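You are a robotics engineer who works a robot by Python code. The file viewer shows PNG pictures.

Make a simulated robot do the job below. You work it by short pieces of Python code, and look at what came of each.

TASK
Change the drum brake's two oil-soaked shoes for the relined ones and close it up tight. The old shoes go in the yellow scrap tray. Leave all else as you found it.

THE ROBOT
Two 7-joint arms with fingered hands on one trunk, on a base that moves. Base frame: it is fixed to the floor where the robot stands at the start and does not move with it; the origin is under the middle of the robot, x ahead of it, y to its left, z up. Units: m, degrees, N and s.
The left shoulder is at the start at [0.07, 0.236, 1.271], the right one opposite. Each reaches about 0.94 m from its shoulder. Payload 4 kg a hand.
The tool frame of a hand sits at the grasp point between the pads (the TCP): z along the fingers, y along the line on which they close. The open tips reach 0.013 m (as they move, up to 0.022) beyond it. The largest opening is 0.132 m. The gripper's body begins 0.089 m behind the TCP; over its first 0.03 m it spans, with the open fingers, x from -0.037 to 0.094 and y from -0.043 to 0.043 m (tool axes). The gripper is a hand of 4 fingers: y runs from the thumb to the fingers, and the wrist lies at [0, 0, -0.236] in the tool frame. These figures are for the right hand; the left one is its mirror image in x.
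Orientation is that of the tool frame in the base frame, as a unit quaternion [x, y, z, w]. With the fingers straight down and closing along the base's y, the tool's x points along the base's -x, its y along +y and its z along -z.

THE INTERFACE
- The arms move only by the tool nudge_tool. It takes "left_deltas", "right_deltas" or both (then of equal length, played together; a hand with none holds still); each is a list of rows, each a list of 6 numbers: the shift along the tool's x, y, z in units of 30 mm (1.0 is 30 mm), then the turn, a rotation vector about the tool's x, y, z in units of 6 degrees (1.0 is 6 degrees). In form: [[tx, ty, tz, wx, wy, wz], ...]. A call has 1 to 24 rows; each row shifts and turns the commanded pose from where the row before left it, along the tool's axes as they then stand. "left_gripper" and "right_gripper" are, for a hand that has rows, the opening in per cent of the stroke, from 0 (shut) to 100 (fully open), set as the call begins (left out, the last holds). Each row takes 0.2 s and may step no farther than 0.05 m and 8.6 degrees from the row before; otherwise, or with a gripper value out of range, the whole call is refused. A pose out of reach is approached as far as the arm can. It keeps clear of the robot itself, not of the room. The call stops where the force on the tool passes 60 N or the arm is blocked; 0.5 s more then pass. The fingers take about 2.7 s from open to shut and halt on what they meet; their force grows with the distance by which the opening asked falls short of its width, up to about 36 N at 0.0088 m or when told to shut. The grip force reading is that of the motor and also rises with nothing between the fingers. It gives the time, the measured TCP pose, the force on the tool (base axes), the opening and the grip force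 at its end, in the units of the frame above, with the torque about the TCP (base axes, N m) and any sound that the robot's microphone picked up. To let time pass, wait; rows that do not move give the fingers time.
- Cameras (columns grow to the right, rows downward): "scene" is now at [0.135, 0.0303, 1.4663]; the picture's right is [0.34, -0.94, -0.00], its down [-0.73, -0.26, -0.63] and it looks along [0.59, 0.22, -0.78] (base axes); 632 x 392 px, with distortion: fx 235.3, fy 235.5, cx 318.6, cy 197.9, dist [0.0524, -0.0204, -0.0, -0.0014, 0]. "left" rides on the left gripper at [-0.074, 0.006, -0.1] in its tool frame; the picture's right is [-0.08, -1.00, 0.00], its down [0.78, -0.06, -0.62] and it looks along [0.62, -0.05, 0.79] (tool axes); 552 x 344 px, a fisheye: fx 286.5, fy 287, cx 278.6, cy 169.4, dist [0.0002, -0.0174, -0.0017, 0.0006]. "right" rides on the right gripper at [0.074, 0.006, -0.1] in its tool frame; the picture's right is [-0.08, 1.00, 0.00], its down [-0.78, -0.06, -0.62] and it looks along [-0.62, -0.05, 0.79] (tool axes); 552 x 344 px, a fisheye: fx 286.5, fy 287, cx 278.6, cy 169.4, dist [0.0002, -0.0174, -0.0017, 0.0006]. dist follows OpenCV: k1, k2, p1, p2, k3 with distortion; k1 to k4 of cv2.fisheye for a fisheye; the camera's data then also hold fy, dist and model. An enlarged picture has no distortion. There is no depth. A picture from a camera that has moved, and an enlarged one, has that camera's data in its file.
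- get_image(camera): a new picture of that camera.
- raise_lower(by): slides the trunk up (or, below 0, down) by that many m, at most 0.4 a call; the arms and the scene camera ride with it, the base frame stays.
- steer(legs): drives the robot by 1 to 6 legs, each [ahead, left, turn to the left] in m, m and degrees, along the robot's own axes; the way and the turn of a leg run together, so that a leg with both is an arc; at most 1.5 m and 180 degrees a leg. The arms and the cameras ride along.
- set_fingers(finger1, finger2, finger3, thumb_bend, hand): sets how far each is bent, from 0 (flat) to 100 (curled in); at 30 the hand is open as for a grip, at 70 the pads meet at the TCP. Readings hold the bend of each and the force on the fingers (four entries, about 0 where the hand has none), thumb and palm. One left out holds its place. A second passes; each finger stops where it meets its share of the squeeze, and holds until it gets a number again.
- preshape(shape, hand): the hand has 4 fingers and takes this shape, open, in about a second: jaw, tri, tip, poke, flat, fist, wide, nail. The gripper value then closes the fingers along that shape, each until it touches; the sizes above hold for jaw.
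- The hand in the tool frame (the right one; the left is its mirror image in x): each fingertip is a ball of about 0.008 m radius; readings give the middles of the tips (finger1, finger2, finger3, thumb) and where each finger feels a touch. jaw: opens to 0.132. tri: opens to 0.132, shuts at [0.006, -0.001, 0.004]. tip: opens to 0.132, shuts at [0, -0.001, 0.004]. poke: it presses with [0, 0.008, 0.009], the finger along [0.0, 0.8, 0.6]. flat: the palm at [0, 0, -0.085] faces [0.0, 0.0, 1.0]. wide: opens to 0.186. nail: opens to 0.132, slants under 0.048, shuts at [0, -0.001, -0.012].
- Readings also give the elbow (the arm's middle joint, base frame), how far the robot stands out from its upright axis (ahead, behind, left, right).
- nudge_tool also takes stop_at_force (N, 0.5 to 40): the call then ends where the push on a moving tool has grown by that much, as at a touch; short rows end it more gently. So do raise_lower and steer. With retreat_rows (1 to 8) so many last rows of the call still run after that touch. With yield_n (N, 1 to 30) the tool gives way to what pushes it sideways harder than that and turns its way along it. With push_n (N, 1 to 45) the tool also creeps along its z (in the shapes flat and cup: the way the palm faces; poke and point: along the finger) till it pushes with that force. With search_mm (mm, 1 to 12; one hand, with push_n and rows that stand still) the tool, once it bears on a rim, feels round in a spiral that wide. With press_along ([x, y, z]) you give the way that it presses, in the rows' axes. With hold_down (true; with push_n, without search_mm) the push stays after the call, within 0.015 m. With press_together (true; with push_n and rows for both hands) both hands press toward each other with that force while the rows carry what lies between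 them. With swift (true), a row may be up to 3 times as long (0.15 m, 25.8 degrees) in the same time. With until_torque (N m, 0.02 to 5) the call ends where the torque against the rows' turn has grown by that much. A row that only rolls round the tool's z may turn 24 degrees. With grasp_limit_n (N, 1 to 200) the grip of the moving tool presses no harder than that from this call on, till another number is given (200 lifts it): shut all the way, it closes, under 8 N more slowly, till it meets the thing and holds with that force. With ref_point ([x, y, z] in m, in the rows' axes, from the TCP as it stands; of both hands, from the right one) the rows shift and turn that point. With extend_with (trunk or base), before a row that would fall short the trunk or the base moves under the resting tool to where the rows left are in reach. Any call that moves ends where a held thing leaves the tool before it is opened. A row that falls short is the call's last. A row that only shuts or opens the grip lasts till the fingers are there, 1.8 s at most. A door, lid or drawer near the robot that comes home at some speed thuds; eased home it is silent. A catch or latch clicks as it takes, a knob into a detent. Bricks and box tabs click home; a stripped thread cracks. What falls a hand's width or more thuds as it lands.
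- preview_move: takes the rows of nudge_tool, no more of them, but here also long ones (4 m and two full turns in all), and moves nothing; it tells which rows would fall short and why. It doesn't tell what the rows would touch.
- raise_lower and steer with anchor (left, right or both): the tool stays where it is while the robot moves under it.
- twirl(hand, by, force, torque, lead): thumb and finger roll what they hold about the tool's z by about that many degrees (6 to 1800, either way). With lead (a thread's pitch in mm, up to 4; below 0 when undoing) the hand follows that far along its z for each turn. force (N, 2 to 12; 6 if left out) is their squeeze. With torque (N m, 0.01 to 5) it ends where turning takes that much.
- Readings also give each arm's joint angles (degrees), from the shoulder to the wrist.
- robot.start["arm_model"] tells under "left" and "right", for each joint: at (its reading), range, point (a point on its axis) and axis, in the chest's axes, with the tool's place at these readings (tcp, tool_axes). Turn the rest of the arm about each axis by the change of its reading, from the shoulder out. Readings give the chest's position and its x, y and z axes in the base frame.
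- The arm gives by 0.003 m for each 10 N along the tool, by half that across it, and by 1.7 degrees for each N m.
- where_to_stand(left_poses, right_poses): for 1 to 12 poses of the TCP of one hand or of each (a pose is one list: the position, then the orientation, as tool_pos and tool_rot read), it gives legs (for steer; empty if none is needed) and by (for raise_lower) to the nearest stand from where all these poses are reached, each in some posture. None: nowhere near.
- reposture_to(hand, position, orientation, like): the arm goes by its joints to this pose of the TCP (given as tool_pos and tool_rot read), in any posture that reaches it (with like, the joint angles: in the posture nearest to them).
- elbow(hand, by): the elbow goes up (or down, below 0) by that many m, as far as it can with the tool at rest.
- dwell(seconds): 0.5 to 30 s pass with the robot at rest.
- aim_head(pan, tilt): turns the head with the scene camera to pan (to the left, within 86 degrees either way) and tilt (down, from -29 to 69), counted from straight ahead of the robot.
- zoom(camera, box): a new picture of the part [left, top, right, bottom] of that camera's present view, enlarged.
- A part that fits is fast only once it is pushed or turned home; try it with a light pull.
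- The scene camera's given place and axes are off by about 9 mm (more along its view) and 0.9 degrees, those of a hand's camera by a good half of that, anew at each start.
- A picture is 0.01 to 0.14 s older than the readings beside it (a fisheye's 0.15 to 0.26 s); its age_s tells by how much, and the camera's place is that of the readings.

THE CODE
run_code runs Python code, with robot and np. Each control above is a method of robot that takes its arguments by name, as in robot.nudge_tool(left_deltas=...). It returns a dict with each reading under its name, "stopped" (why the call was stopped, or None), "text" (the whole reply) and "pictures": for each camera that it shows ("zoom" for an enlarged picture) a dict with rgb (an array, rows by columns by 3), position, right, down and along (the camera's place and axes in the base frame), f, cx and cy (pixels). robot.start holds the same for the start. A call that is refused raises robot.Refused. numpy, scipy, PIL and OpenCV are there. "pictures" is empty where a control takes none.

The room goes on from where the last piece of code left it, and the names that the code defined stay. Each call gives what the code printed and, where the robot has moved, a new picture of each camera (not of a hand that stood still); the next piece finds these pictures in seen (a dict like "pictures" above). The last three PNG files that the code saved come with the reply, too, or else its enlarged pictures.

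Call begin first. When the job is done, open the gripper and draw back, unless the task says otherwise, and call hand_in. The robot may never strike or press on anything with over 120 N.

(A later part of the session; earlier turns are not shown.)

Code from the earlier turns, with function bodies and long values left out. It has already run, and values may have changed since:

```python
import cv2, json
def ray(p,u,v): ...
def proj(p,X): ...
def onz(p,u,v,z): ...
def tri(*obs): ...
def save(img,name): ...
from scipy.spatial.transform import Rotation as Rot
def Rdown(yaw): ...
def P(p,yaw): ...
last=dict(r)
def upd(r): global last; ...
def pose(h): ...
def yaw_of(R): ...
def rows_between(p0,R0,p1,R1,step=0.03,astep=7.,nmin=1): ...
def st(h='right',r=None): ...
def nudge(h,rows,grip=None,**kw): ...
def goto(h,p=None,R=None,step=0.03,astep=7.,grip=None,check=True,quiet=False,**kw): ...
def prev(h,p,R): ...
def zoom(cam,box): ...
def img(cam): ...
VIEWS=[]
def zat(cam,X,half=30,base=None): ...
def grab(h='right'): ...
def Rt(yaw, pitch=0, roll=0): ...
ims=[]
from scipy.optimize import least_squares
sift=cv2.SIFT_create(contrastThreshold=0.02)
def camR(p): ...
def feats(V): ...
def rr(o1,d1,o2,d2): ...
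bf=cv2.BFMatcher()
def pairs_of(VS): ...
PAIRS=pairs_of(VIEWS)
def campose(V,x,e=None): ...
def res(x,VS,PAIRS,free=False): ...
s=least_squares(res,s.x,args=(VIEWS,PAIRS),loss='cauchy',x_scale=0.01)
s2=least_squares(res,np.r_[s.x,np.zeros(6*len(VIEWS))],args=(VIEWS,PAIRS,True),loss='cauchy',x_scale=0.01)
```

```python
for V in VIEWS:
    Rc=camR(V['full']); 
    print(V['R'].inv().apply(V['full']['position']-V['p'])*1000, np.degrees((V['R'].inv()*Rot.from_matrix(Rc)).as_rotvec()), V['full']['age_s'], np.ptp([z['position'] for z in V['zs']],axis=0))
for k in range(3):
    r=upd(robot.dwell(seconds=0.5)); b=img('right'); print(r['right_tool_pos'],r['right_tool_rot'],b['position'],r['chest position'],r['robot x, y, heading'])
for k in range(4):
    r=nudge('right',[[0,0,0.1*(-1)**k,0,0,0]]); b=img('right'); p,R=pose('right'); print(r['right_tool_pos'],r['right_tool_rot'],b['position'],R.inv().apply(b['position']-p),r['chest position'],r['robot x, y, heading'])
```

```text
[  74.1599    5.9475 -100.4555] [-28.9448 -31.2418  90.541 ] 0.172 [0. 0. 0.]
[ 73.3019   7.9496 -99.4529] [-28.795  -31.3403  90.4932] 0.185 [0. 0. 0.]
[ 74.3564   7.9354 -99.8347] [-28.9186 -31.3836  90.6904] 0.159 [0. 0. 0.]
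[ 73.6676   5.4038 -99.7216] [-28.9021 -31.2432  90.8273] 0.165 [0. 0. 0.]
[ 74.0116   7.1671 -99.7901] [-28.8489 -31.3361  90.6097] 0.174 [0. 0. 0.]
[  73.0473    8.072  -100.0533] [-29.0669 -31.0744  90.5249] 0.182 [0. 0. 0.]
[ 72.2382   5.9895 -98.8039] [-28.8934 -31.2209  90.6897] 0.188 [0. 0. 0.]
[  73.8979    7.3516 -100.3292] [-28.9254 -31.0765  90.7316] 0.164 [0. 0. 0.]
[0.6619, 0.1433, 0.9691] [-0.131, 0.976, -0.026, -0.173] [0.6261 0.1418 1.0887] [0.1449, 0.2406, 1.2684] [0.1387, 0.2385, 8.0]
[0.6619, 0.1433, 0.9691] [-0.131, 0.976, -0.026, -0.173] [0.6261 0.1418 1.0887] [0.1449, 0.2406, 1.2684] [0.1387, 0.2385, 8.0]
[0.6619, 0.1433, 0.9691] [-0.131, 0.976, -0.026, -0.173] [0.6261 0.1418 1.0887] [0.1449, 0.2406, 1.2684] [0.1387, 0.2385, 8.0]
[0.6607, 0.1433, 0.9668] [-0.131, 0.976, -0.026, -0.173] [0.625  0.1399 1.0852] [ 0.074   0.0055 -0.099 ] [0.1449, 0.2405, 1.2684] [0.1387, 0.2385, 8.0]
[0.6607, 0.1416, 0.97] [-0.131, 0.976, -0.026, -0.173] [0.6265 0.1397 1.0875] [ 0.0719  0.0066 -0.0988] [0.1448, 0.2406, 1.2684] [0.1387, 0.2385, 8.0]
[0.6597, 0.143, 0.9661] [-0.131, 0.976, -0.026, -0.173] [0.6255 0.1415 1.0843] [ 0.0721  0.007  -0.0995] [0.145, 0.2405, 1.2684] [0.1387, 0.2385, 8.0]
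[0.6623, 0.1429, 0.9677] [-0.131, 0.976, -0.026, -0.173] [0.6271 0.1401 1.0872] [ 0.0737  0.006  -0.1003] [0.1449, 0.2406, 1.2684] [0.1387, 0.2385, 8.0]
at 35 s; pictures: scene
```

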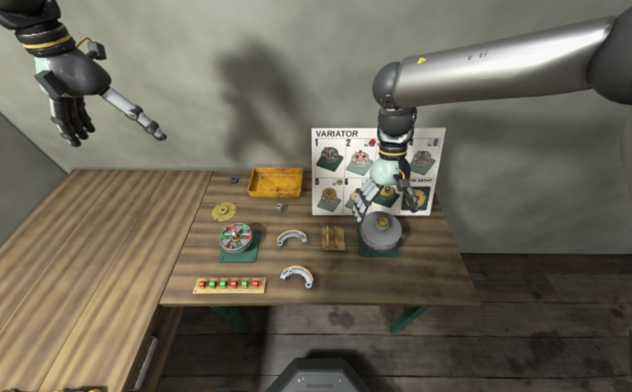

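```python
NOM={}
NOM['right']=(np.array([0.0736,0.0066,-0.0997]),Rot.concatenate([V['R'].inv()*Rot.from_matrix(camR(V['full'])) for V in VIEWS]).mean())
def toolavg(V):
    t,Rn=NOM[V['h']]
    R2=Rot.from_matrix(camR(V['full']))*Rn.inv()
    R=Rot.concatenate([V['R'],R2]).mean()
    p=(V['p']+V['full']['position']-R.apply(t))/2
    return p,R
for V in VIEWS: V['tp'],V['tR']=toolavg(V)
def campose(V,x,e=None):
    t,Rn=NOM[V['h']]; p,R=V['tp'],V['tR']
    if e is not None: p=p+e[:3]; R=Rot.from_rotvec(e[3:])*R
    return p+R.apply(t+x[:3]),(R*Rn*Rot.from_rotvec(x[3:6])).as_matrix()
def res2(x,VS,PAIRS,sig=0.0003):
    out=[]
    cp=[campose(V,x,x[6+6*k:12+6*k]) for k,V in enumerate(VS)]
    for i,j,c1,c2 in PAIRS:
        d,t1,t2=rr(cp[i][0],c1@cp[i][1].T,cp[j][0],c2@cp[j][1].T)
        e=d/np.sqrt(t1**2+t2**2)/sig
        out.append(np.sign(e)*np.sqrt(np.log1p(e*e))*min(1,np.sqrt(60/len(c1))))
    out.append((x[6:].reshape(-1,6)/np.array([.0006]*3+[.0015]*3)).ravel())
    out.append(x[:6]/np.array([.005]*3+[.01]*3))
    return np.concatenate(out)
x0=np.r_[NOM['right'][1].apply(s.x[:3]),s.x[3:],np.zeros(6*len(VIEWS))]
for sg in (0.002,0.0007,0.0003):
    s3=least_squares(res2,x0,args=(VIEWS,PAIRS,sg),x_scale=0.001); x0=s3.x
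    print(s3.x[:3]*1000,np.degrees(s3.x[3:6]),np.median(abs(s3.fun)))
print(s3.x[6:].reshape(-1,6)*np.array([1000]*3+[57.3]*3))
cov=np.linalg.inv(s3.jac.T@s3.jac); print(np.sqrt(np.diag(cov))[:6]*np.array([1000]*3+[57.3]*3))
```

```text
[ 5.9311 -2.3889 -3.1589] [0.0564 0.5492 0.0539] 0.04156372913965769
[ 6.1073 -2.3068 -3.295 ] [0.046  0.5381 0.0278] 0.10763127899241874
[ 6.1291 -2.3091 -3.177 ] [0.0469 0.5387 0.0393] 0.2283437974812074
[[-0.3124 -0.6821  0.0728  0.0636 -0.0053 -0.0226]
 [-0.4706  0.5397  1.6337 -0.0733  0.0506 -0.0424]
 [ 0.0875  0.3441 -0.3287  0.0337 -0.021  -0.0588]
 [ 0.0745 -0.2708 -0.1645 -0.0221 -0.0417  0.0118]
 [ 0.0699  0.5246 -0.0738 -0.0378  0.0381  0.0571]
 [ 0.5082  0.0656 -0.2474  0.0467  0.0611  0.0598]
 [-0.0241 -0.0432 -0.2428  0.0276 -0.036   0.0271]
 [ 0.0739 -0.4786 -0.66   -0.0358 -0.0404  0.0075]]
[0.4758 0.4455 1.4492 0.045  0.085  0.112 ]
at 35 s; pictures: none, as the robot has not moved
```

```python
MOUNT={'right':s3.x[:6].copy()}
def fixpic(p,o,Rm):
    q=dict(p); q['position']=np.array(o); q['right'],q['down'],q['along']=Rm[:,0],Rm[:,1],Rm[:,2]; return q
for k,V in enumerate(VIEWS):
    V['o'],V['Rm']=campose(V,s3.x,s3.x[6+6*k:12+6*k])
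    V['cz']=[fixpic(z,V['o'],V['Rm']) for z in V['zs']]; V['cf']=fixpic(V['full'],V['o'],V['Rm'])
def buildmap(VS):
    MX=[];MD=[]
    for i in range(len(VS)):
        A=VS[i]; acc={}
        for j in range(len(VS)):
            if i==j: continue
            B=VS[j]
            g=np.array([(m.queryIdx,m.trainIdx) for m,n in bf.knnMatch(A['D'],B['D'],k=2) if m.distance<0.8*n.distance])
            if len(g)==0: continue
            d1=A['C'][g[:,0]]@A['Rm'].T; d2=B['C'][g[:,1]]@B['Rm'].T
            dist,t1,t2=rr(A['o'],d1,B['o'],d2)
            ang=np.linalg.norm(np.cross(d1,d2),axis=1)
            X=A['o']+d1*t1[:,None]
            ok=(abs(dist)<0.0003)&(t1>0.15)&(t2>0.15)&(X[:,2]>0.7)&(X[:,2]<1.05)&(X[:,0]<1.0)&(ang>0.2)
            for q,x in zip(g[ok,0],X[ok]): acc.setdefault(q,[]).append(x)
        for q,xs in acc.items():
            xs=np.array(xs)
            if np.ptp(xs,axis=0).max()<0.0015: MX.append(xs.mean(0));MD.append(A['D'][q])
    return np.array(MX),np.array(MD)
MX,MD=buildmap(VIEWS); print(len(MX))
print(np.histogram(MX[MX[:,2]<0.78,2],bins=np.arange(0.72,0.78,0.002)))
pp=MX[(MX[:,2]>0.86)|((MX[:,0]>0.79)&(MX[:,1]<0.3)&(MX[:,2]>0.76))]
A=np.c_[pp[:,1],pp[:,2],np.ones(len(pp))]; w=least_squares(lambda w:(A@w-pp[:,0])/0.001,np.array([0,0.4,0.5]),loss='cauchy').x; print('poster x=',w, pp[:,2].max())
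def ortho(pics,c,z,size=0.12,px=720,grid=0.01,name=None,marks=()):
    # top view: picture up = +x, picture left = +y
    if isinstance(pics,dict): pics=[pics]
    s=size/px; ii,jj=np.mgrid[0:px,0:px]
    X=np.stack([c[0]+(px/2-ii)*s,c[1]+(px/2-jj)*s,np.full(ii.shape,z)],-1).reshape(-1,3)
    out=np.zeros((px,px,3),np.uint8)
    for p in pics:
        uv=proj(p,X).reshape(px,px,2).astype(np.float32); H,W=p['rgb'].shape[:2]
        m=(uv[...,0]>=0)&(uv[...,0]<=W-1)&(uv[...,1]>=0)&(uv[...,1]<=H-1)
        o=cv2.remap(p['rgb'].astype(np.uint8),uv[...,0],uv[...,1],cv2.INTER_CUBIC); out[m]=o[m]
    if grid:
        g=out.copy()
        for x in np.arange(np.ceil((c[0]-size/2)/grid),np.floor((c[0]+size/2)/grid)+1)*grid:
            i=int(round(px/2-(x-c[0])/s)); cv2.line(g,(0,i),(px,i),(0,255,255),1); cv2.putText(out,f'{x*1000:.0f}',(2,i-2),0,0.4,(255,255,0),1); cv2.putText(g,f'{x*1000:.0f}',(2,i-2),0,0.4,(255,255,0),1)
        for y in np.arange(np.ceil((c[1]-size/2)/grid),np.floor((c[1]+size/2)/grid)+1)*grid:
            j=int(round(px/2-(y-c[1])/s)); cv2.line(g,(j,0),(j,px),(0,255,255),1); cv2.putText(out,f'{y*1000:.0f}',(j+2,12),0,0.4,(255,255,0),1); cv2.putText(g,f'{y*1000:.0f}',(j+2,12),0,0.4,(255,255,0),1)
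        out=cv2.addWeighted(out,0.75,g,0.25,0)
    for m in marks:
        j=px/2-(m[1]-c[1])/s; i=px/2-(m[0]-c[0])/s
        if len(m)>2: cv2.circle(out,(int(j*16),int(i*16)),int(m[2]/s*16),(255,0,0),1,cv2.LINE_AA,4)
        cv2.drawMarker(out,(int(round(j)),int(round(i))),(255,0,0),cv2.MARKER_CROSS,8,1)
    if name: save(out,name)
    return out
obs=[(VIEWS[1]['cf'],270,167),(VIEWS[2]['cf'],262,201),(VIEWS[3]['cf'],294,274),(VIEWS[5]['cf'],123,88),(VIEWS[6]['cf'],210,106),(VIEWS[7]['cf'],254,168)]
Xn,e=tri(*obs);print(Xn,e)
save(np.vstack([np.hstack([ortho([VIEWS[k]['cf']]+VIEWS[k]['cz'],Xn,Xn[2],0.06,400) for k in ks]) for ks in ((1,2,3),(5,6,7))]),'a.png')
```

```text
5498
(array([  0,   0,   0,   0,   0,   0,   0,   0,   0,   0,   0,   0,   0,
         0,   0,   2,   2,  10,  53,  59,  67,  26,  28,  82,  76,  55,
        40,  60,  45, 219]), array([0.72 , 0.722, 0.724, 0.726, 0.728, 0.73 , 0.732, 0.734, 0.736,
       0.738, 0.74 , 0.742, 0.744, 0.746, 0.748, 0.75 , 0.752, 0.754,
       0.756, 0.758, 0.76 , 0.762, 0.764, 0.766, 0.768, 0.77 , 0.772,
       0.774, 0.776, 0.778, 0.78 ]))
poster x= [-0.1425  0.5842  0.3668] 1.0162590861635736
[0.6976 0.1266 0.866 ] [0.0009, 0.0011, 0.0018, 0.0009, 0.0011, 0.0007]
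at 35 s; pictures: a.png
```

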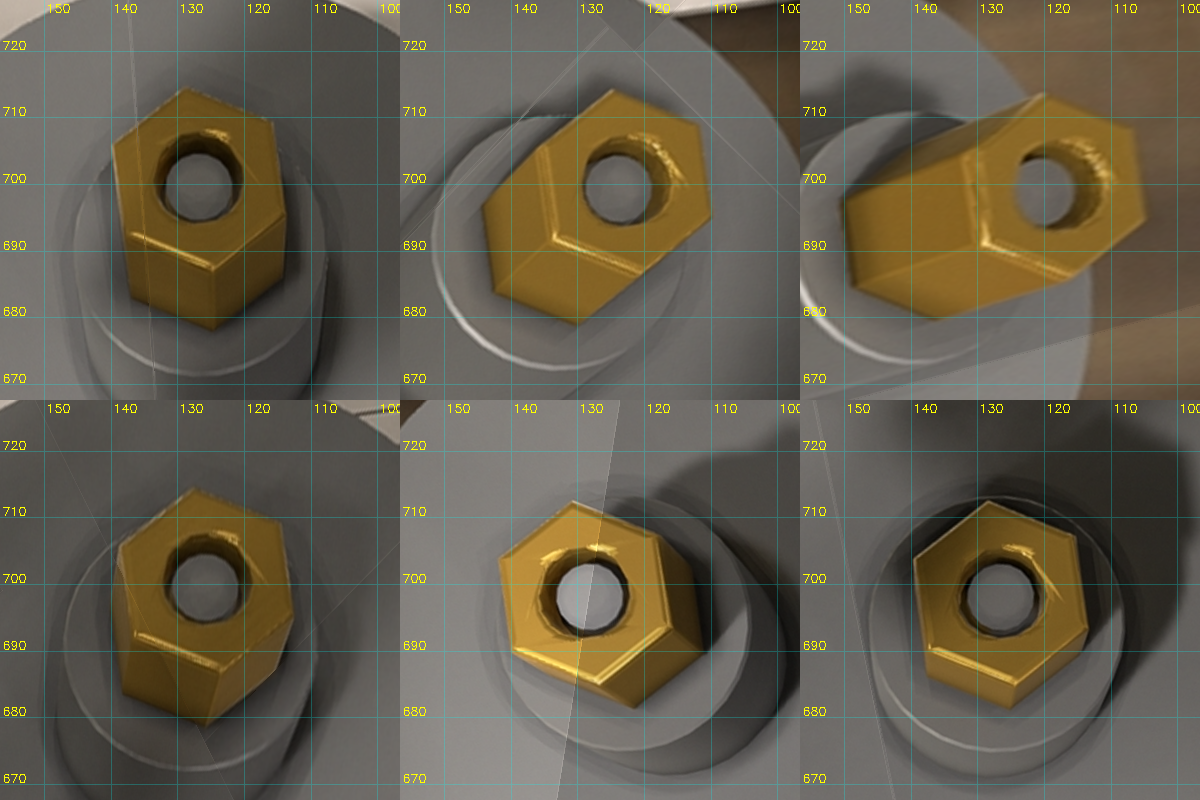

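```python
def o2w(c,z,size,px,u,v): 
    s=size/px; return np.array([c[0]+(px/2-v)*s,c[1]+(px/2-u)*s,z])
def trio(c,z,size,px,lst):
    obs=[]
    for pic,u,v in lst:
        uv=proj(pic,o2w(c,z,size,px,u,v)); obs.append((pic,*uv))
    return tri(*obs)
cf=lambda k:VIEWS[k]['cf']
print('top far',trio(Xn,Xn[2],0.06,400,[(cf(1),183,89),(cf(2),214,90),(cf(3),244,93),(cf(5),194,89),(cf(6),174,101),(cf(7),189,102)]))
print('bot near',trio(Xn,Xn[2],0.06,400,[(cf(1),214,330),(cf(2),177,324),(cf(3),137,319),(cf(5),208,327),(cf(6),236,308),(cf(7),211,308)]))
print('spindle',trio(Xn,Xn[2],0.06,400,[(cf(1),199,188),(cf(2),219,190),(cf(3),242,191),(cf(5),205,187),(cf(6),190,196),(cf(7),200,197)]))
c=[0.64,0.27]
save(np.vstack([np.hstack([ortho([VIEWS[k]['cf']]+VIEWS[k]['cz'],c,0.765,0.40,600,0.05) for k in ks]) for ks in ((0,3),(4,5))]),'a.png')
```

```text
top far (array([0.7102, 0.1285, 0.8712]), [0.0006, 0.0001, 0.0001, 0.0001, 0.0003, 0.0])
bot near (array([0.6834, 0.1244, 0.8582]), [0.0002, 0.0002, 0.0001, 0.0004, 0.0001, 0.0002])
spindle (array([0.6968, 0.1266, 0.8698]), [0.0002, 0.0002, 0.0001, 0.0001, 0.0002, 0.0002])
at 35 s; pictures: a.png
```

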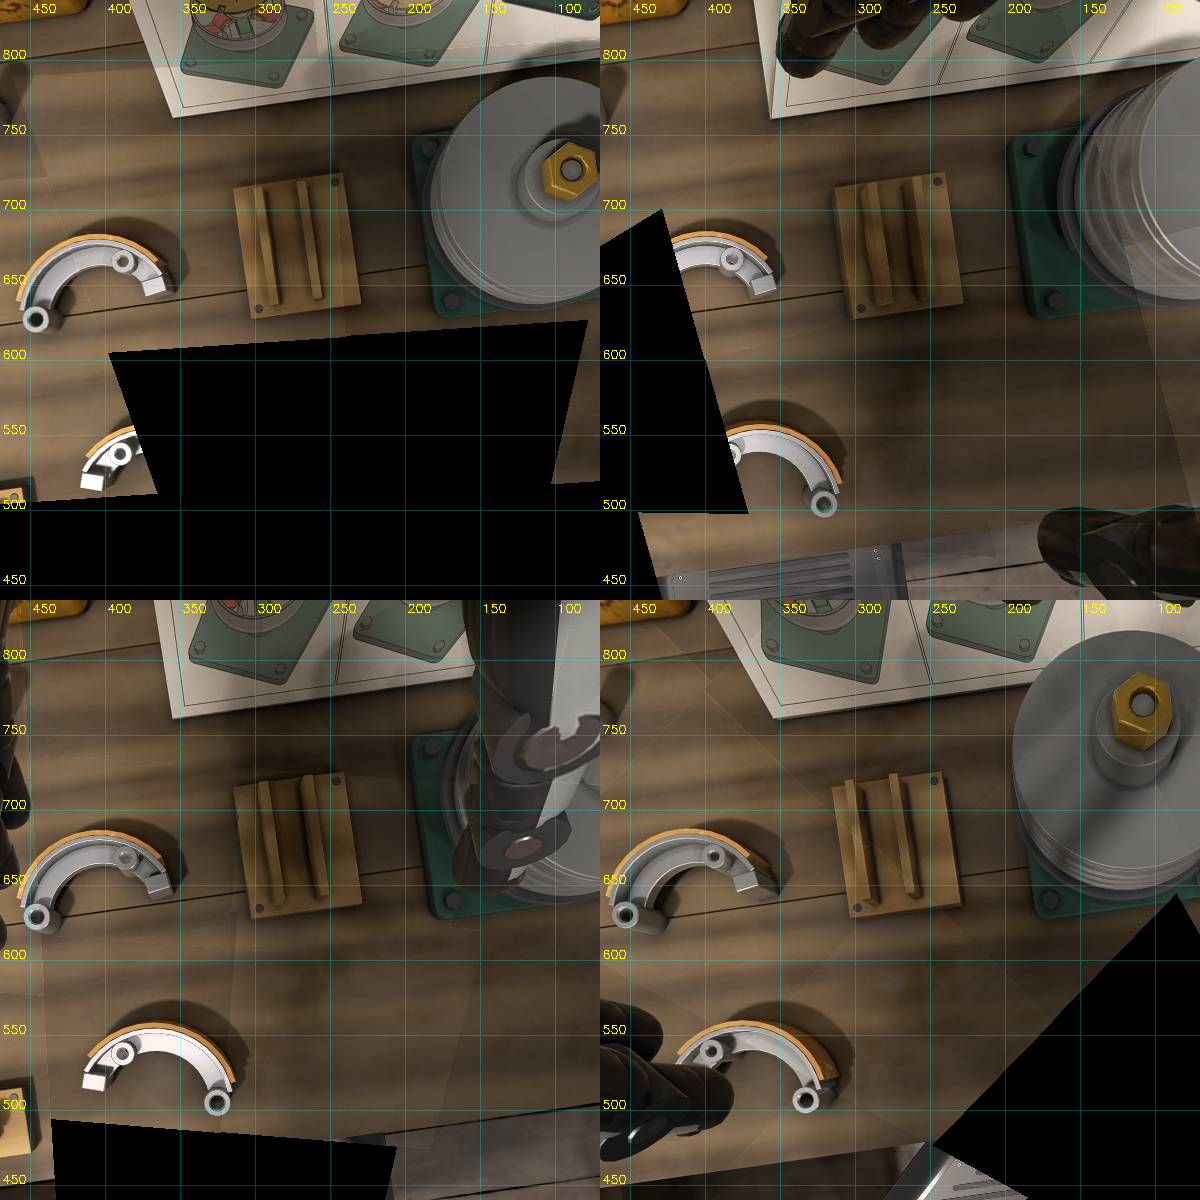

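```python
AX=np.array([0.6968,0.1265])
def circ(c,z,r,n=90): 
    a=np.linspace(0,2*np.pi,n); return np.c_[c[0]+r*np.cos(a),c[1]+r*np.sin(a),np.full(n,z)]
def draw(pic,curves,col=(255,0,0),base=None):
    im=np.ascontiguousarray((pic['rgb'] if base is None else base).astype(np.uint8)).copy()
    for cv in curves:
        uv=np.atleast_2d(proj(pic,cv))
        if len(uv)==1: cv2.drawMarker(im,tuple(int(round(t)) for t in uv[0]),col,cv2.MARKER_CROSS,10,1)
        else: cv2.polylines(im,[(uv*16).astype(np.int32)],False,col,1,cv2.LINE_AA,4)
    return im
def persp(pics,X,fov=0.16,px=600,up=(0,0,1)):
    # a virtual upright view from the same place, aimed at X, fov metres wide
    if isinstance(pics,dict): pics=[pics]
    o=pics[0]['position']; a=np.array(X)-o; d=np.linalg.norm(a); a/=d
    rt=np.cross(a,up); rt/=np.linalg.norm(rt); dn=np.cross(a,rt); f=px*d/fov
    ii,jj=np.mgrid[0:px,0:px]
    Xs=(o+a+((jj-px/2)/f)[...,None]*rt+((ii-px/2)/f)[...,None]*dn).reshape(-1,3)
    out=np.zeros((px,px,3),np.uint8)
    for p in pics:
        uv=proj(p,Xs).reshape(px,px,2).astype(np.float32); H,W=p['rgb'].shape[:2]
        m=(uv[...,0]>=0)&(uv[...,0]<=W-1)&(uv[...,1]>=0)&(uv[...,1]<=H-1)
        im=cv2.remap(p['rgb'].astype(np.uint8),uv[...,0],uv[...,1],cv2.INTER_CUBIC); out[m]=im[m]
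    return dict(rgb=out,position=o,right=rt,down=dn,along=a,f=f,cx=px/2,cy=px/2)
al=lambda k:[VIEWS[k]['cf']]+VIEWS[k]['cz']
cv_=[circ(AX,0.858,0.018),circ(AX,0.838,0.018),circ(AX,0.838,0.06)]
PV=[persp(al(k),[*AX,0.81],0.2) for k in (3,2)]
save(np.hstack([draw(p,cv_) for p in PV]),'a.png')
c=[0.60,0.38]
save(np.vstack([np.hstack([ortho(al(k),c,0.745,0.24,600,0.02) for k in ks]) for ks in ((0,6),(4,5))]),'b.png')
```

```text
at 35 s; pictures: a.png, b.png
```

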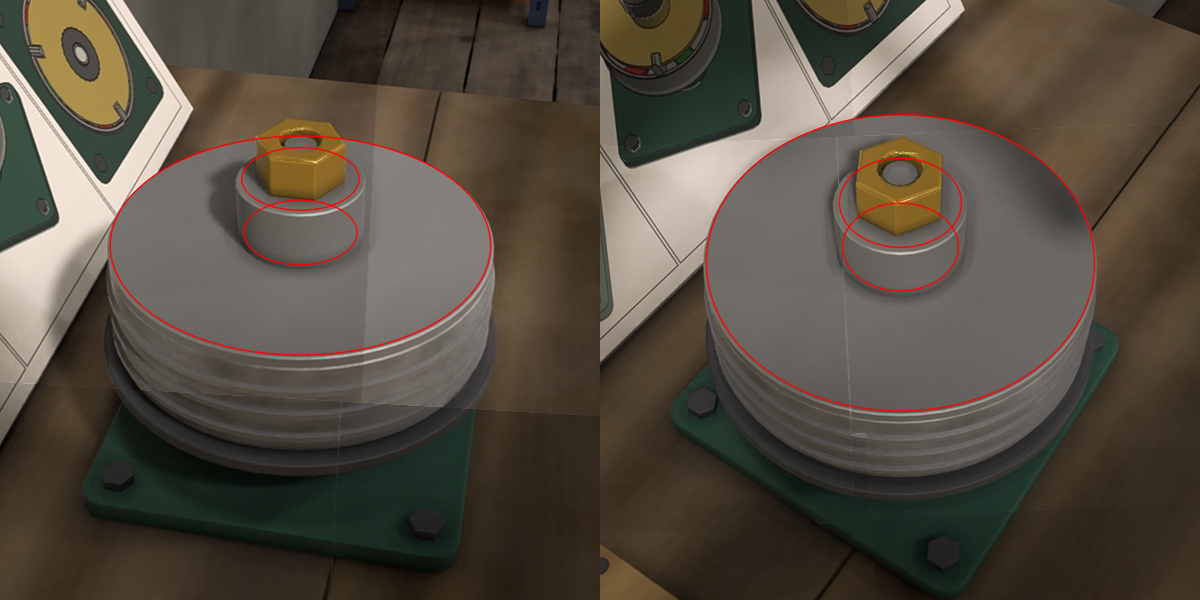

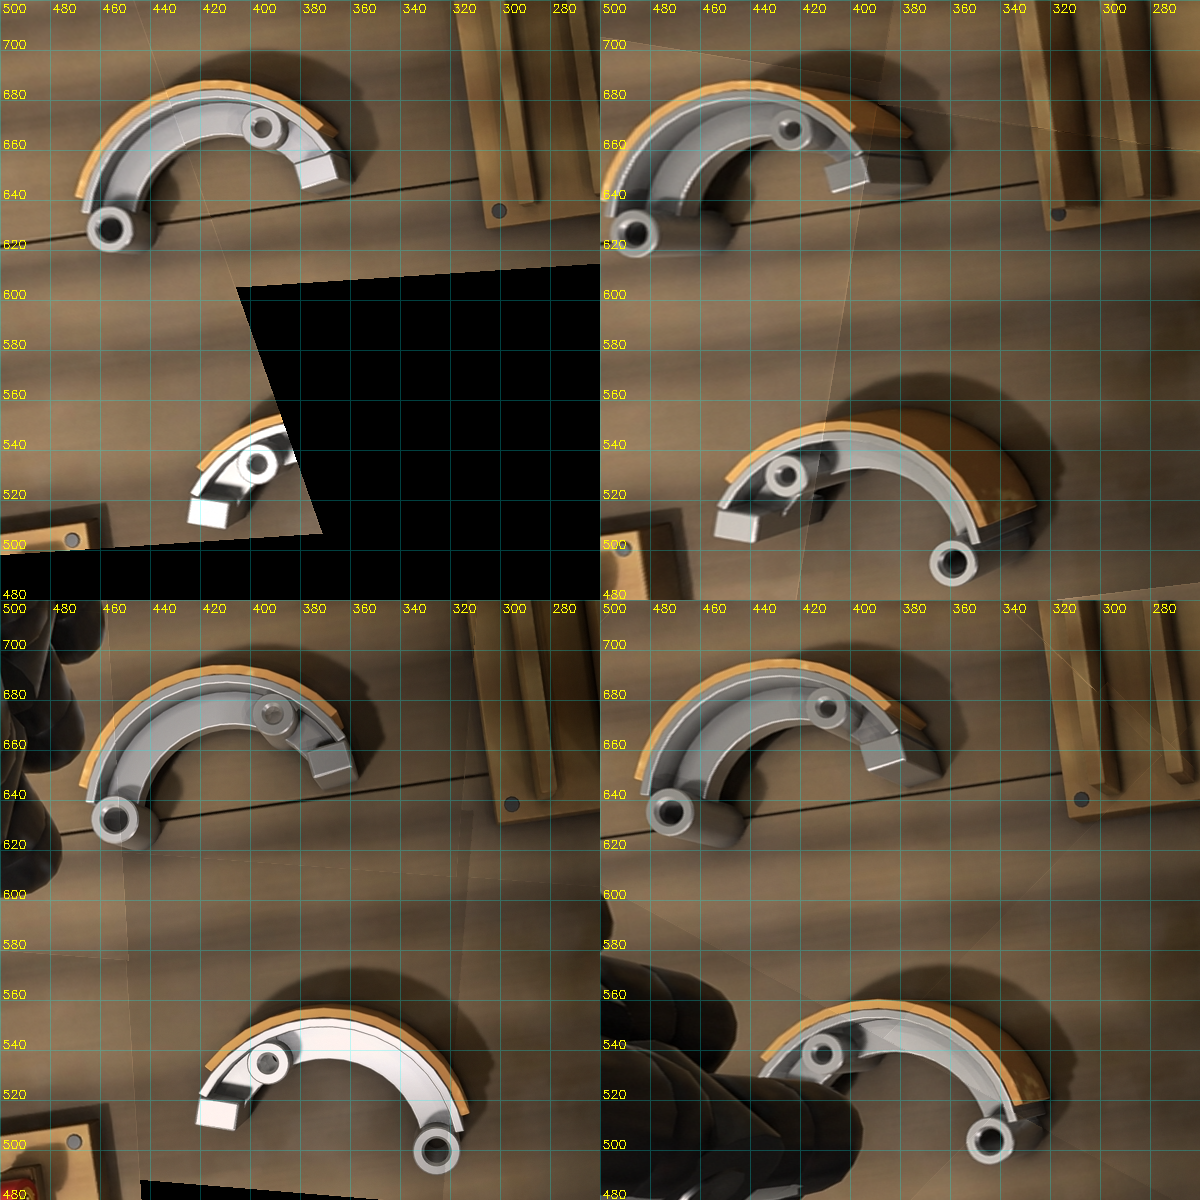

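```python
T=lambda lst:trio([0.60,0.38],0.745,0.24,600,[(cf(k),u,v) for k,u,v in lst])
print('B eye',T([(0,110,229),(6,36,233),(4,115,219),(5,70,212)]))
print('B sock',T([(0,262,127),(6,191,130),(4,272,114),(5,226,108)]))
print('A eye',T([(6,354,563),(4,436,551),(5,390,540)]))
print('A sock',T([(0,258,464),(6,187,476),(4,268,462),(5,222,454)]))
print('rest screw',T([(0,499,211),(6,458,214),(4,512,204),(5,481,199)]))
print('rest corner',T([(0,488,227),(6,447,230),(4,499,222),(5,469,217)]))
print('B blk',T([(0,305,189),(6,232,193),(4,315,178),(5,268,171)]))
print('B blk bottom',T([(0,351,180),(6,330,184),(4,358,179),(5,342,177)]))
c=[0.60,0.38]
save(np.vstack([np.hstack([ortho(al(k),c,0.755,0.24,600,0.02) for k in ks]) for ks in ((0,6),(4,5))]),'b.png')
```

```text
B eye (array([0.6268, 0.4397, 0.7788]), [0.0003, 0.0003, 0.0001, 0.0002])
B sock (array([0.6641, 0.3836, 0.7792]), [0.0003, 0.0001, 0.0002, 0.0002])
A eye (array([0.5089, 0.3254, 0.7789]), [0.0001, 0.0003, 0.0003])
A sock (array([0.5401, 0.385 , 0.7792]), [0.0004, 0.0001, 0.0003, 0.0002])
rest screw (array([0.6341, 0.2973, 0.7681]), [0.0002, 0.0001, 0.0001, 0.0002])
rest corner (array([0.6279, 0.302 , 0.7673]), [0.0004, 0.0002, 0.0003, 0.0002])
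B blk (array([0.6413, 0.3679, 0.78  ]), [0.0007, 0.0001, 0.0005, 0.0003])
B blk bottom (array([0.646 , 0.3559, 0.757 ]), [0.0009, 0.0003, 0.0004, 0.0003])
at 35 s; pictures: b.png
```

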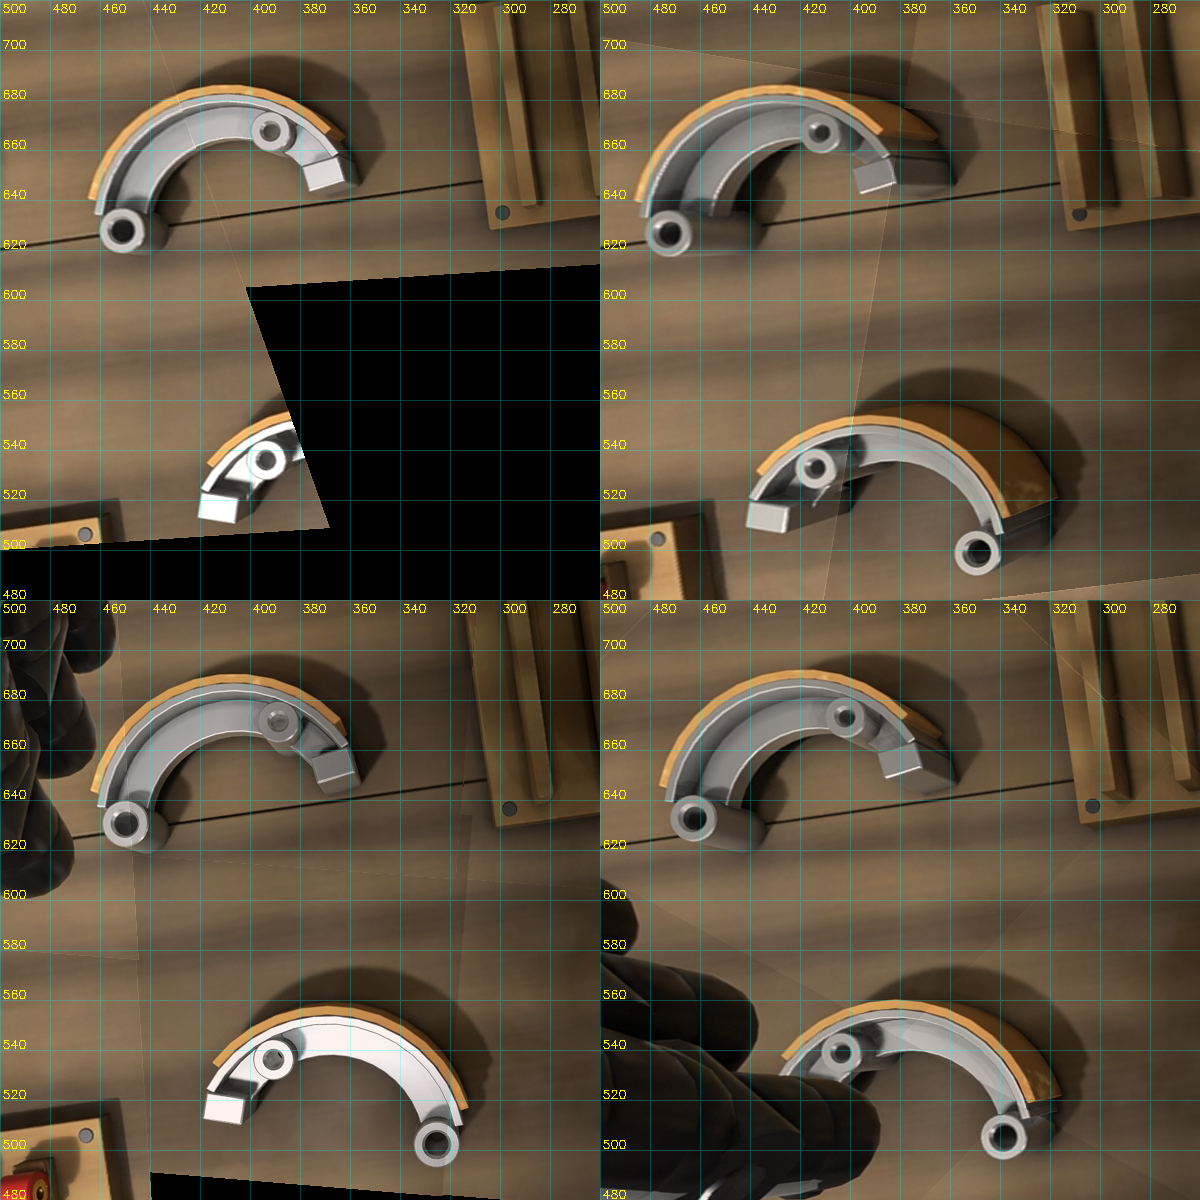

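```python
CUR={}
def look(h='right',boxes=None,loc=True,verbose=True,keep=False):
    b=img(h)
    if boxes is None: boxes=[(150,0,280,130),(280,0,410,130),(150,110,280,240),(280,110,410,240),(150,214,280,344),(280,214,410,344)]
    zs=[zoom(h,bx) for bx in boxes]
    V=dict(h=h,p=pose(h)[0],R=pose(h)[1],full=b,zs=zs)
    V['tp'],V['tR']=toolavg(V); x=MOUNT[h]; e=np.zeros(6); n=0
    if loc:
        feats(V); o,Rm=campose(V,x)
        pc=(MX-o)@Rm; pc/=np.linalg.norm(pc,axis=1)[:,None]
        ms=bf.knnMatch(V['D'],MD,k=3)
        g=np.array([(m.queryIdx,m.trainIdx) for mm in ms for m in mm if m.distance<0.42 and V['C'][m.queryIdx]@pc[m.trainIdx]>np.cos(0.025)])
        if len(g)>10:
            C=V['C'][g[:,0]];X=MX[g[:,1]]; wgt=min(1,np.sqrt(150/len(g)))
            def f(e,sg):
                o,Rm=campose(V,x,e); q=(X-o)@Rm; q/=np.linalg.norm(q,axis=1)[:,None]
                d=(q-C)/sg; r2=(d*d).sum(1); d=d*np.sqrt(np.log1p(r2)/(r2+1e-12))[:,None]*wgt
                return np.r_[d.ravel(),e/np.array([.0007]*3+[.0015]*3)]
            for sg in (0.004,0.0015,0.0007): e=least_squares(f,e,args=(sg,),x_scale=0.001).x
            o,Rm=campose(V,x,e); q=(X-o)@Rm; q/=np.linalg.norm(q,axis=1)[:,None]; n=int((np.linalg.norm(q-C,axis=1)<0.001).sum())
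    V['o'],V['Rm']=campose(V,x,e); V['lp']=V['tp']+e[:3]; V['lR']=Rot.from_rotvec(e[3:])*V['tR']
    V['cz']=[fixpic(z,V['o'],V['Rm']) for z in zs]; V['cf']=fixpic(b,V['o'],V['Rm']); V['all']=[V['cf']]+V['cz']
    CUR[h]=V
    if verbose: print('look',h,'inl',n,'tool',V['lp'],'yaw %.2f'%yaw_of(V['lR']),'zax',V['lR'].apply([0,0,1]),'corr mm',e[:3]*1000)
    return V
def cz(V,X,half=40):
    z=fixpic(zat(V['h'],X,half,V['cf']),V['o'],V['Rm']); V['all'].append(z); return z
r=upd(robot.preshape(shape='tip',hand='right'))
goto('right',[*AX,0.92],8.5,grip=40)
upd(robot.dwell(seconds=1.0)); print(last['right_fingertips'],last['right_finger_gap'])
V=look()
tips=[V['lp']+V['lR'].apply(t) for t in last['right_fingertips']]
z=cz(V,V['lp'],90)
def ball(pic,c,r=0.008):
    a=c-pic['position'];a/=np.linalg.norm(a);u=np.cross(a,[0,0,1.]);u/=np.linalg.norm(u);w=np.cross(a,u);t=np.linspace(0,2*np.pi,40)
    return c+r*(np.outer(np.cos(t),u)+np.outer(np.sin(t),w))
save(draw(z,[ball(z,t) for t in tips]),'a.png')
```

```text
t=37.5 right pos [0.6956 0.1262 0.9192] yaw 8.3 zax [-0.003  0.008 -1.   ] F [-0.1, 0.2, -0.2] M [0.03, 0.01, -0.02] gap 0.075 grip 0.0 J [109.5, 30.7, -126.1, 100.9, -61.2, 11.7, 67.5] stopped None 
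[[0.0226, 0.0978, -0.0085], [-0.0003, 0.0336, 0.0054], [-0.0238, 0.0982, -0.0095], [-0.0008, -0.038, 0.0047]] 0.0521
look right inl 1086 tool [0.6954 0.1267 0.9202] yaw 8.35 zax [-0.0022  0.0066 -1.    ] corr mm [-1.0934  0.4409  0.1473]
at 39 s; pictures: scene, right, a.png
```

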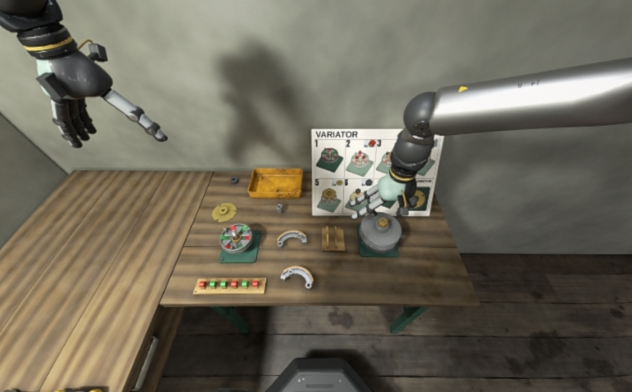

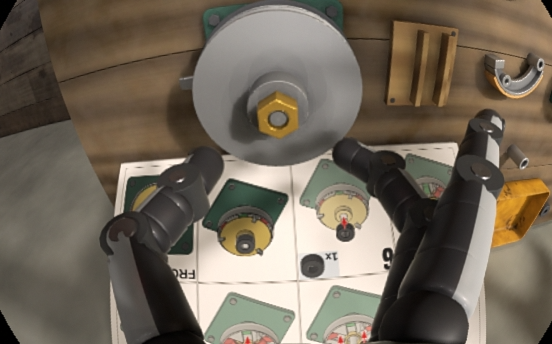

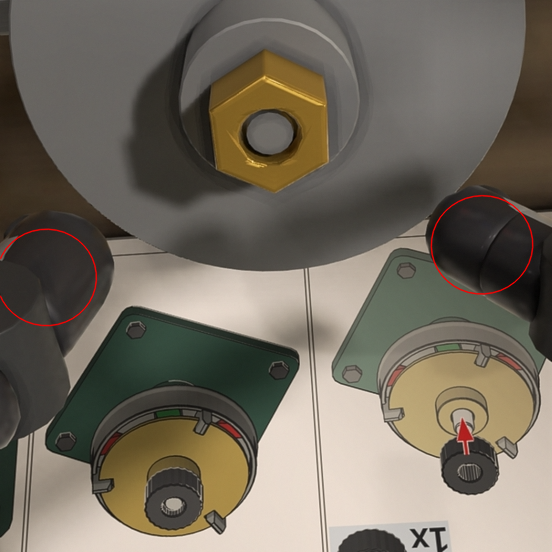

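```python
EST={}
def setest(V): EST[V['h']]=(V['lp'].copy(),V['lR'])
setest(V)
def mv(h,p=None,R=None,d=None,step=0.03,astep=7.,grip=None,quiet=False,hold=0,**kw):
    # move from the tracked (believed) pose
    p0,R0=EST[h]
    if p is None: p=p0
    p=np.array(p,float)
    if d is not None: p=p+np.array(d,float)
    if R is None: R=R0
    if not isinstance(R,Rot): R=Rdown(R)
    rows=rows_between(p0,R0,p,R,step,astep)+[[0]*6]*hold
    for i in range(0,len(rows),24):
        r=nudge(h,rows[i:i+24],grip=grip,**kw)
        if r['stopped']: break
    pm,Rm_=pose(h); e=np.linalg.norm(pm-p)
    if r['stopped'] or 'push_n' in kw or e>0.006: 
        EST[h]=(pm,Rm_)
        if not r['stopped'] and 'push_n' not in kw: print('!! off by',round(e,4))
    else: EST[h]=(p,R)
    if not quiet: st(h)
    return r
def sync(h): EST[h]=pose(h)
def fing(h='right'): print('tips',last[h+'_fingertips'],'ff',last[h+'_finger forces'],'gap',last[h+'_finger_gap'],'grip',last[h+'_grip_force'],'bend',last[h+'_bend'])
mv('right',[*AX,0.90],8.5,grip=0,hold=8); fing()
V=look()
tips=[V['lp']+V['lR'].apply(t) for t in last['right_fingertips']]
z=cz(V,V['lp'],60)
save(draw(z,[ball(z,t) for t in tips]),'a.png')
r=mv('right',d=[0,0,-0.022],step=0.001,stop_at_force=2); print(r['text'])
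V2=look()
```

```text
t=40.9 right pos [0.6968 0.1267 0.9008] yaw 8.4 zax [-0.004 -0.004 -1.   ] F [-1.2, 0.2, -0.3] M [-0.01, 0.01, 0.0] gap 0.0002 grip 9.0 J [107.1, 29.6, -126.6, 99.3, -60.3, 10.1, 67.2] stopped None 
tips [[0.0234, 0.101, -0.011], [0.0011, 0.0045, 0.005], [-0.0231, 0.1015, -0.0101], [-0.0001, -0.0105, 0.004]] ff [0.0, 0.0, 0.0, 0.0, 0.0, 0.1] gap 0.0002 grip 9.0 bend [1.0, 71.0, 1.0, 70.0]
look right inl 652 tool [0.6965 0.1277 0.9002] yaw 8.34 zax [-0.0026 -0.0029 -1.    ] corr mm [ 0.338   1.1203 -0.3513]
t=44.6 right pos [0.698  0.1243 0.887 ] yaw 8.4 zax [-0.004 -0.004 -1.   ] F [-0.5, -0.6, -0.6] M [0.02, -0.02, 0.01] gap 0.0002 grip 36.5 J [105.5, 29.7, -126.9, 98.7, -59.5, 9.0, 66.7] stopped stopped in row 16 (right hand): the force on the tool changed by as much as was asked; the commanded pose now lies on the row's line, as far along as the tool got 
time: 44.6
left_tool_pos: [0.6201, 0.7093, 1.1735]
left_tool_rot: [-0.069, 0.998, -0.001, -0.001]
left_wrist_force: [-0.1, 0.4, 0.1]
left_moment: [0.0, 0.03, -0.03]
left_finger_gap: 0.1319
left_grip_force: 0.0
left_shape: jaw
left_bend: [30.0, 30.0, 30.0, 30.0]
left_finger forces: [0.0, 0.0, 0.0, 0.1, 0.0, 0.0]
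left_fingertips: [[-0.0236, 0.074, 0.0045], [0.0002, 0.0737, 0.0051], [0.0232, 0.0743, 0.0051], [-0.0001, -0.0765, 0.0037]]
left_joint angles: [-27.6, 146.2, 20.3, 91.1, -65.9, 46.9, -143.8]
left_elbow: [0.3117, 0.688, 1.5207]
right_tool_pos: [0.698, 0.1243, 0.887]
right_tool_rot: [-0.073, 0.997, -0.002, -0.002]
right_wrist_force: [-0.5, -0.6, -0.6]
right_moment: [0.02, -0.02, 0.01]
right_finger_gap: 0.0002
right_grip_force: 36.5
right_shape: tip
right_bend: [14.0, 72.0, 14.0, 72.0]
right_finger forces: [0.0, 0.0, 0.0, 0.0, 0.1, 0.1]
right_fingertips: [[0.0227, 0.089, -0.0015], [-0.0001, 0.0038, 0.0051], [-0.023, 0.0894, -0.0004], [0.0004, -0.0058, 0.0025]]
right_joint angles: [105.5, 29.7, -126.9, 98.7, -59.5, 9.0, 66.7]
right_elbow: [0.5706, -0.0921, 1.3362]
right joints allow a turn about the tool's z of: [110.0, -240.0]
trunk travel left (down, up): [-0.752, 0.188]
robot x, y, heading: [0.1387, 0.2385, 8.0]
stands out: [0.64, 0.288, 0.5, 0.467]
chest position: [0.1447, 0.2402, 1.2724]
chest axes: [[0.9904, 0.138, -0.0038], [-0.138, 0.9904, -0.0006], [0.0037, 0.0011, 1.0]]
head pan, tilt: [0.0, 52.1]
stopped in row 16 (right hand): the force on the tool changed by as much as was asked; the commanded pose now lies on the row's line, as far along as the tool got
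look right inl 532 tool [0.6966 0.1257 0.8869] yaw 8.34 zax [-0.0024 -0.0034 -1.    ] corr mm [-0.8177  0.7962  0.2375]
at 45 s; pictures: scene, right, a.png
```

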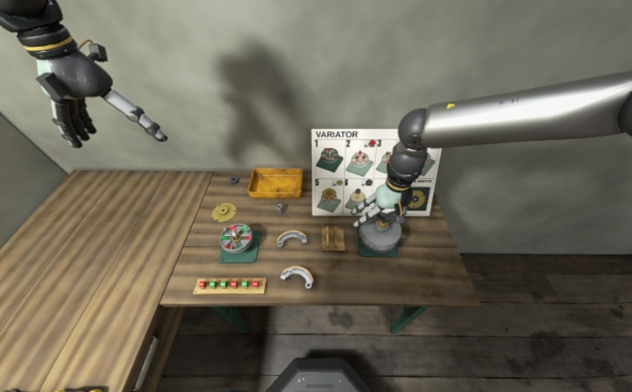

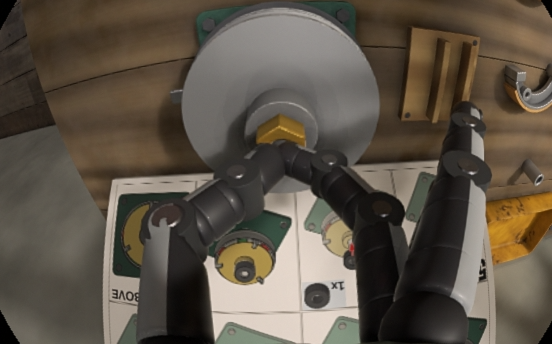

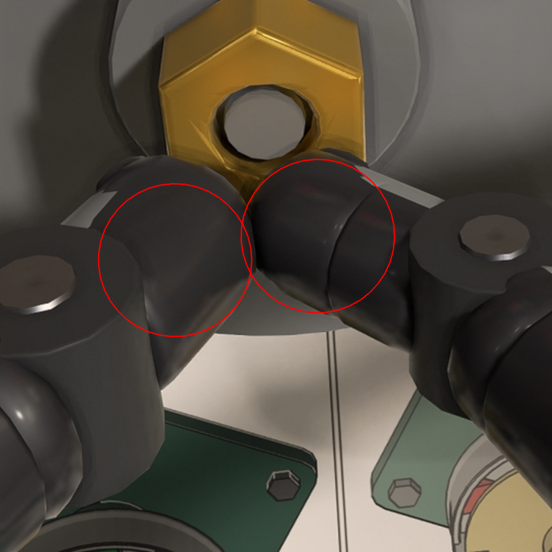

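```python
setest(V2)
mv('right',[*AX,0.895],8.5,grip=30,hold=8); fing()
mv('right',[*AX,0.872],8.5,step=0.004,stop_at_force=4); fing()
V=look(); setest(V)
z=cz(V,V['lp'],90); save(z['rgb'],'a.png')
```

```text
t=46.5 right pos [0.6989 0.1267 0.8953] yaw 8.3 zax [ 0.006 -0.002 -1.   ] F [0.3, -1.2, 0.3] M [0.0, -0.01, 0.01] gap 0.0381 grip 0.1 J [106.4, 29.9, -126.4, 99.3, -60.1, 9.1, 67.0] stopped None 
tips [[0.0236, 0.1009, -0.0113], [0.0, 0.0277, 0.0053], [-0.0232, 0.1007, -0.0108], [0.0, -0.0298, 0.0038]] ff [0.0, 0.1, 0.0, 0.0, 0.1, 0.0] gap 0.0381 grip 0.1 bend [1.0, 58.0, 1.0, 59.0]
t=48.1 right pos [0.698  0.1257 0.8724] yaw 8.3 zax [ 0.004 -0.002 -1.   ] F [0.8, -0.6, 0.6] M [0.01, 0.02, 0.03] gap 0.0381 grip 0.2 J [103.6, 29.4, -126.9, 97.8, -58.7, 7.4, 66.3] stopped None 
tips [[0.0236, 0.101, -0.0101], [0.0, 0.0277, 0.0053], [-0.0237, 0.1012, -0.0102], [0.0, -0.0298, 0.0038]] ff [0.0, 0.0, 0.1, 0.0, 0.1, 0.0] gap 0.0381 grip 0.2 bend [2.0, 58.0, 2.0, 59.0]
look right inl 703 tool [0.6973 0.1262 0.8743] yaw 8.38 zax [ 0.0053 -0.0022 -1.    ] corr mm [-0.5317  0.7475  1.3773]
at 48 s; pictures: scene, right, a.png
```

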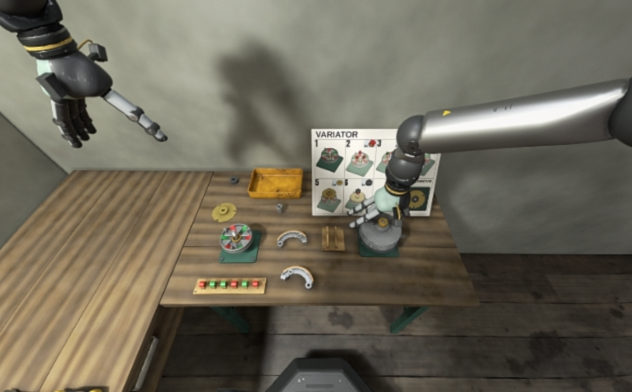

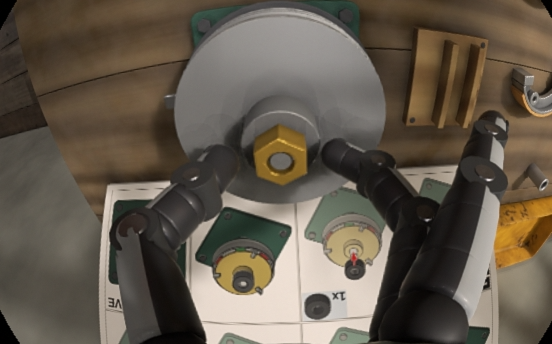

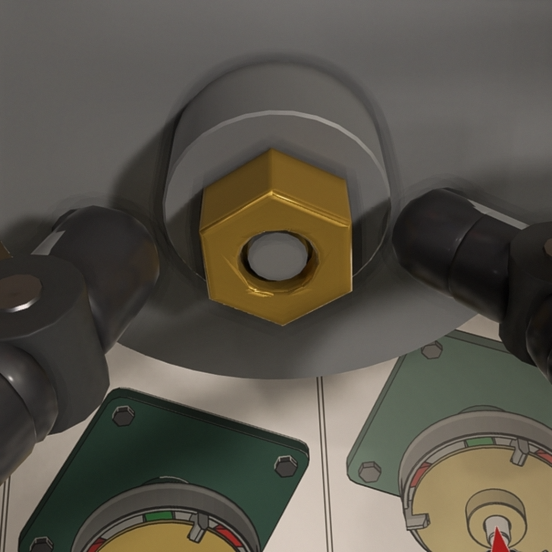

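```python
mv('right',[*AX,0.8722],8.5)
mv('right',grip=0,hold=8,grasp_limit_n=30); fing()
for k in range(6):
    r=nudge('right',[[0,0,0,0,0,-0.5],[0]*6,[0]*6]); st(); fing()
sync('right')
V=look()
z=cz(V,V['lp'],90); save(z['rgb'],'a.png')
```

```text
t=48.7 right pos [0.6971 0.1262 0.8709] yaw 8.7 zax [-0.004 -0.    -1.   ] F [-0.2, -0.1, 0.1] M [0.0, -0.04, -0.02] gap 0.0381 grip 0.1 J [103.4, 29.5, -127.0, 97.5, -58.4, 7.8, 65.7] stopped None 
t=51.4 right pos [0.6968 0.1276 0.8708] yaw 8.6 zax [-0.002  0.006 -1.   ] F [0.4, 0.1, 3.1] M [0.19, 0.02, -0.06] gap 0.0248 grip 20.5 J [103.4, 29.7, -126.8, 97.6, -58.3, 7.9, 65.6] stopped None 
tips [[0.0233, 0.0911, -0.003], [0.0002, 0.0194, 0.0052], [-0.0228, 0.0911, -0.0031], [0.0001, -0.0194, 0.003]] ff [0.1, 17.0, 0.0, 0.0, 16.6, 0.0] gap 0.0248 grip 20.5 bend [13.0, 63.0, 13.0, 63.0]
t=52.5 right pos [0.697  0.1273 0.8707] yaw 11.2 zax [-0.005  0.008 -1.   ] F [-1.9, 1.0, 3.7] M [0.2, 0.02, -0.15] gap 0.0245 grip 29.0 J [103.6, 29.6, -127.1, 97.5, -58.1, 8.1, 63.0] stopped None 
tips [[0.0235, 0.0824, 0.0028], [0.0002, 0.0194, 0.0052], [-0.0233, 0.0817, 0.0021], [0.0001, -0.0194, 0.003]] ff [0.0, 25.1, 0.1, 0.1, 24.6, 0.0] gap 0.0245 grip 29.0 bend [23.0, 63.0, 23.0, 63.0]
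t=53.2 right pos [0.6971 0.1273 0.8707] yaw 14.2 zax [-0.005  0.011 -1.   ] F [0.4, -1.0, 2.3] M [0.19, -0.01, -0.17] gap 0.024 grip 29.6 J [103.8, 29.6, -127.4, 97.5, -57.7, 8.4, 60.0] stopped None 
tips [[0.0224, 0.0776, 0.0033], [0.0002, 0.0194, 0.0052], [-0.0227, 0.0779, 0.0043], [0.0001, -0.0194, 0.003]] ff [0.1, 26.4, 0.0, 0.0, 27.9, 0.0] gap 0.024 grip 29.6 bend [26.0, 63.0, 26.0, 63.0]
t=53.9 right pos [0.6972 0.1275 0.8707] yaw 17.2 zax [-0.007  0.007 -1.   ] F [0.9, -1.4, 4.2] M [0.3, 0.06, -0.13] gap 0.0241 grip 29.8 J [104.0, 29.2, -127.8, 97.5, -57.6, 8.5, 57.3] stopped None 
tips [[0.0224, 0.0776, 0.0033], [0.0002, 0.0194, 0.0052], [-0.0227, 0.0779, 0.0043], [0.0001, -0.0194, 0.003]] ff [0.0, 27.6, 0.0, 0.0, 28.6, 0.0] gap 0.0241 grip 29.8 bend [26.0, 63.0, 26.0, 63.0]
t=54.6 right pos [0.6972 0.1275 0.8707] yaw 20.6 zax [-0.007  0.007 -1.   ] F [0.7, -2.1, 3.8] M [0.24, 0.07, -0.1] gap 0.024 grip 30.3 J [104.2, 29.2, -128.2, 97.7, -57.2, 8.6, 54.1] stopped None 
tips [[0.0224, 0.0776, 0.0033], [0.0002, 0.0194, 0.0052], [-0.0227, 0.0779, 0.0043], [0.0001, -0.0194, 0.003]] ff [0.1, 27.1, 0.0, 0.0, 29.2, 0.1] gap 0.024 grip 30.3 bend [26.0, 63.0, 26.0, 63.0]
t=55.3 right pos [0.6973 0.1276 0.8707] yaw 23.2 zax [-0.004  0.007 -1.   ] F [1.9, -1.0, 4.3] M [0.26, 0.06, -0.08] gap 0.024 grip 30.5 J [104.4, 29.0, -128.5, 97.7, -56.9, 8.7, 51.6] stopped None 
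tips [[0.0224, 0.0776, 0.0033], [0.0002, 0.0194, 0.0052], [-0.0227, 0.0779, 0.0043], [0.0001, -0.0194, 0.003]] ff [0.0, 27.3, 0.0, 0.0, 29.0, 0.0] gap 0.024 grip 30.5 bend [26.0, 63.0, 26.0, 63.0]
t=56.0 right pos [0.6972 0.1276 0.8707] yaw 26.5 zax [-0.006  0.007 -1.   ] F [1.9, -1.7, 4.5] M [0.22, 0.08, -0.14] gap 0.024 grip 30.1 J [103.8, 29.5, -127.1, 97.5, -58.2, 8.3, 48.0] stopped None 
tips [[0.0224, 0.0776, 0.0033], [0.0002, 0.0194, 0.0052], [-0.0227, 0.0779, 0.0043], [0.0001, -0.0194, 0.003]] ff [0.1, 27.4, 0.1, 0.0, 29.6, 0.0] gap 0.024 grip 30.1 bend [26.0, 63.0, 26.0, 63.0]
look right inl 652 tool [0.6972 0.1264 0.8717] yaw 26.27 zax [-0.0051  0.0095 -0.9999] corr mm [-0.0921 -0.6996  0.3892]
at 56 s; pictures: scene, right, a.png
```

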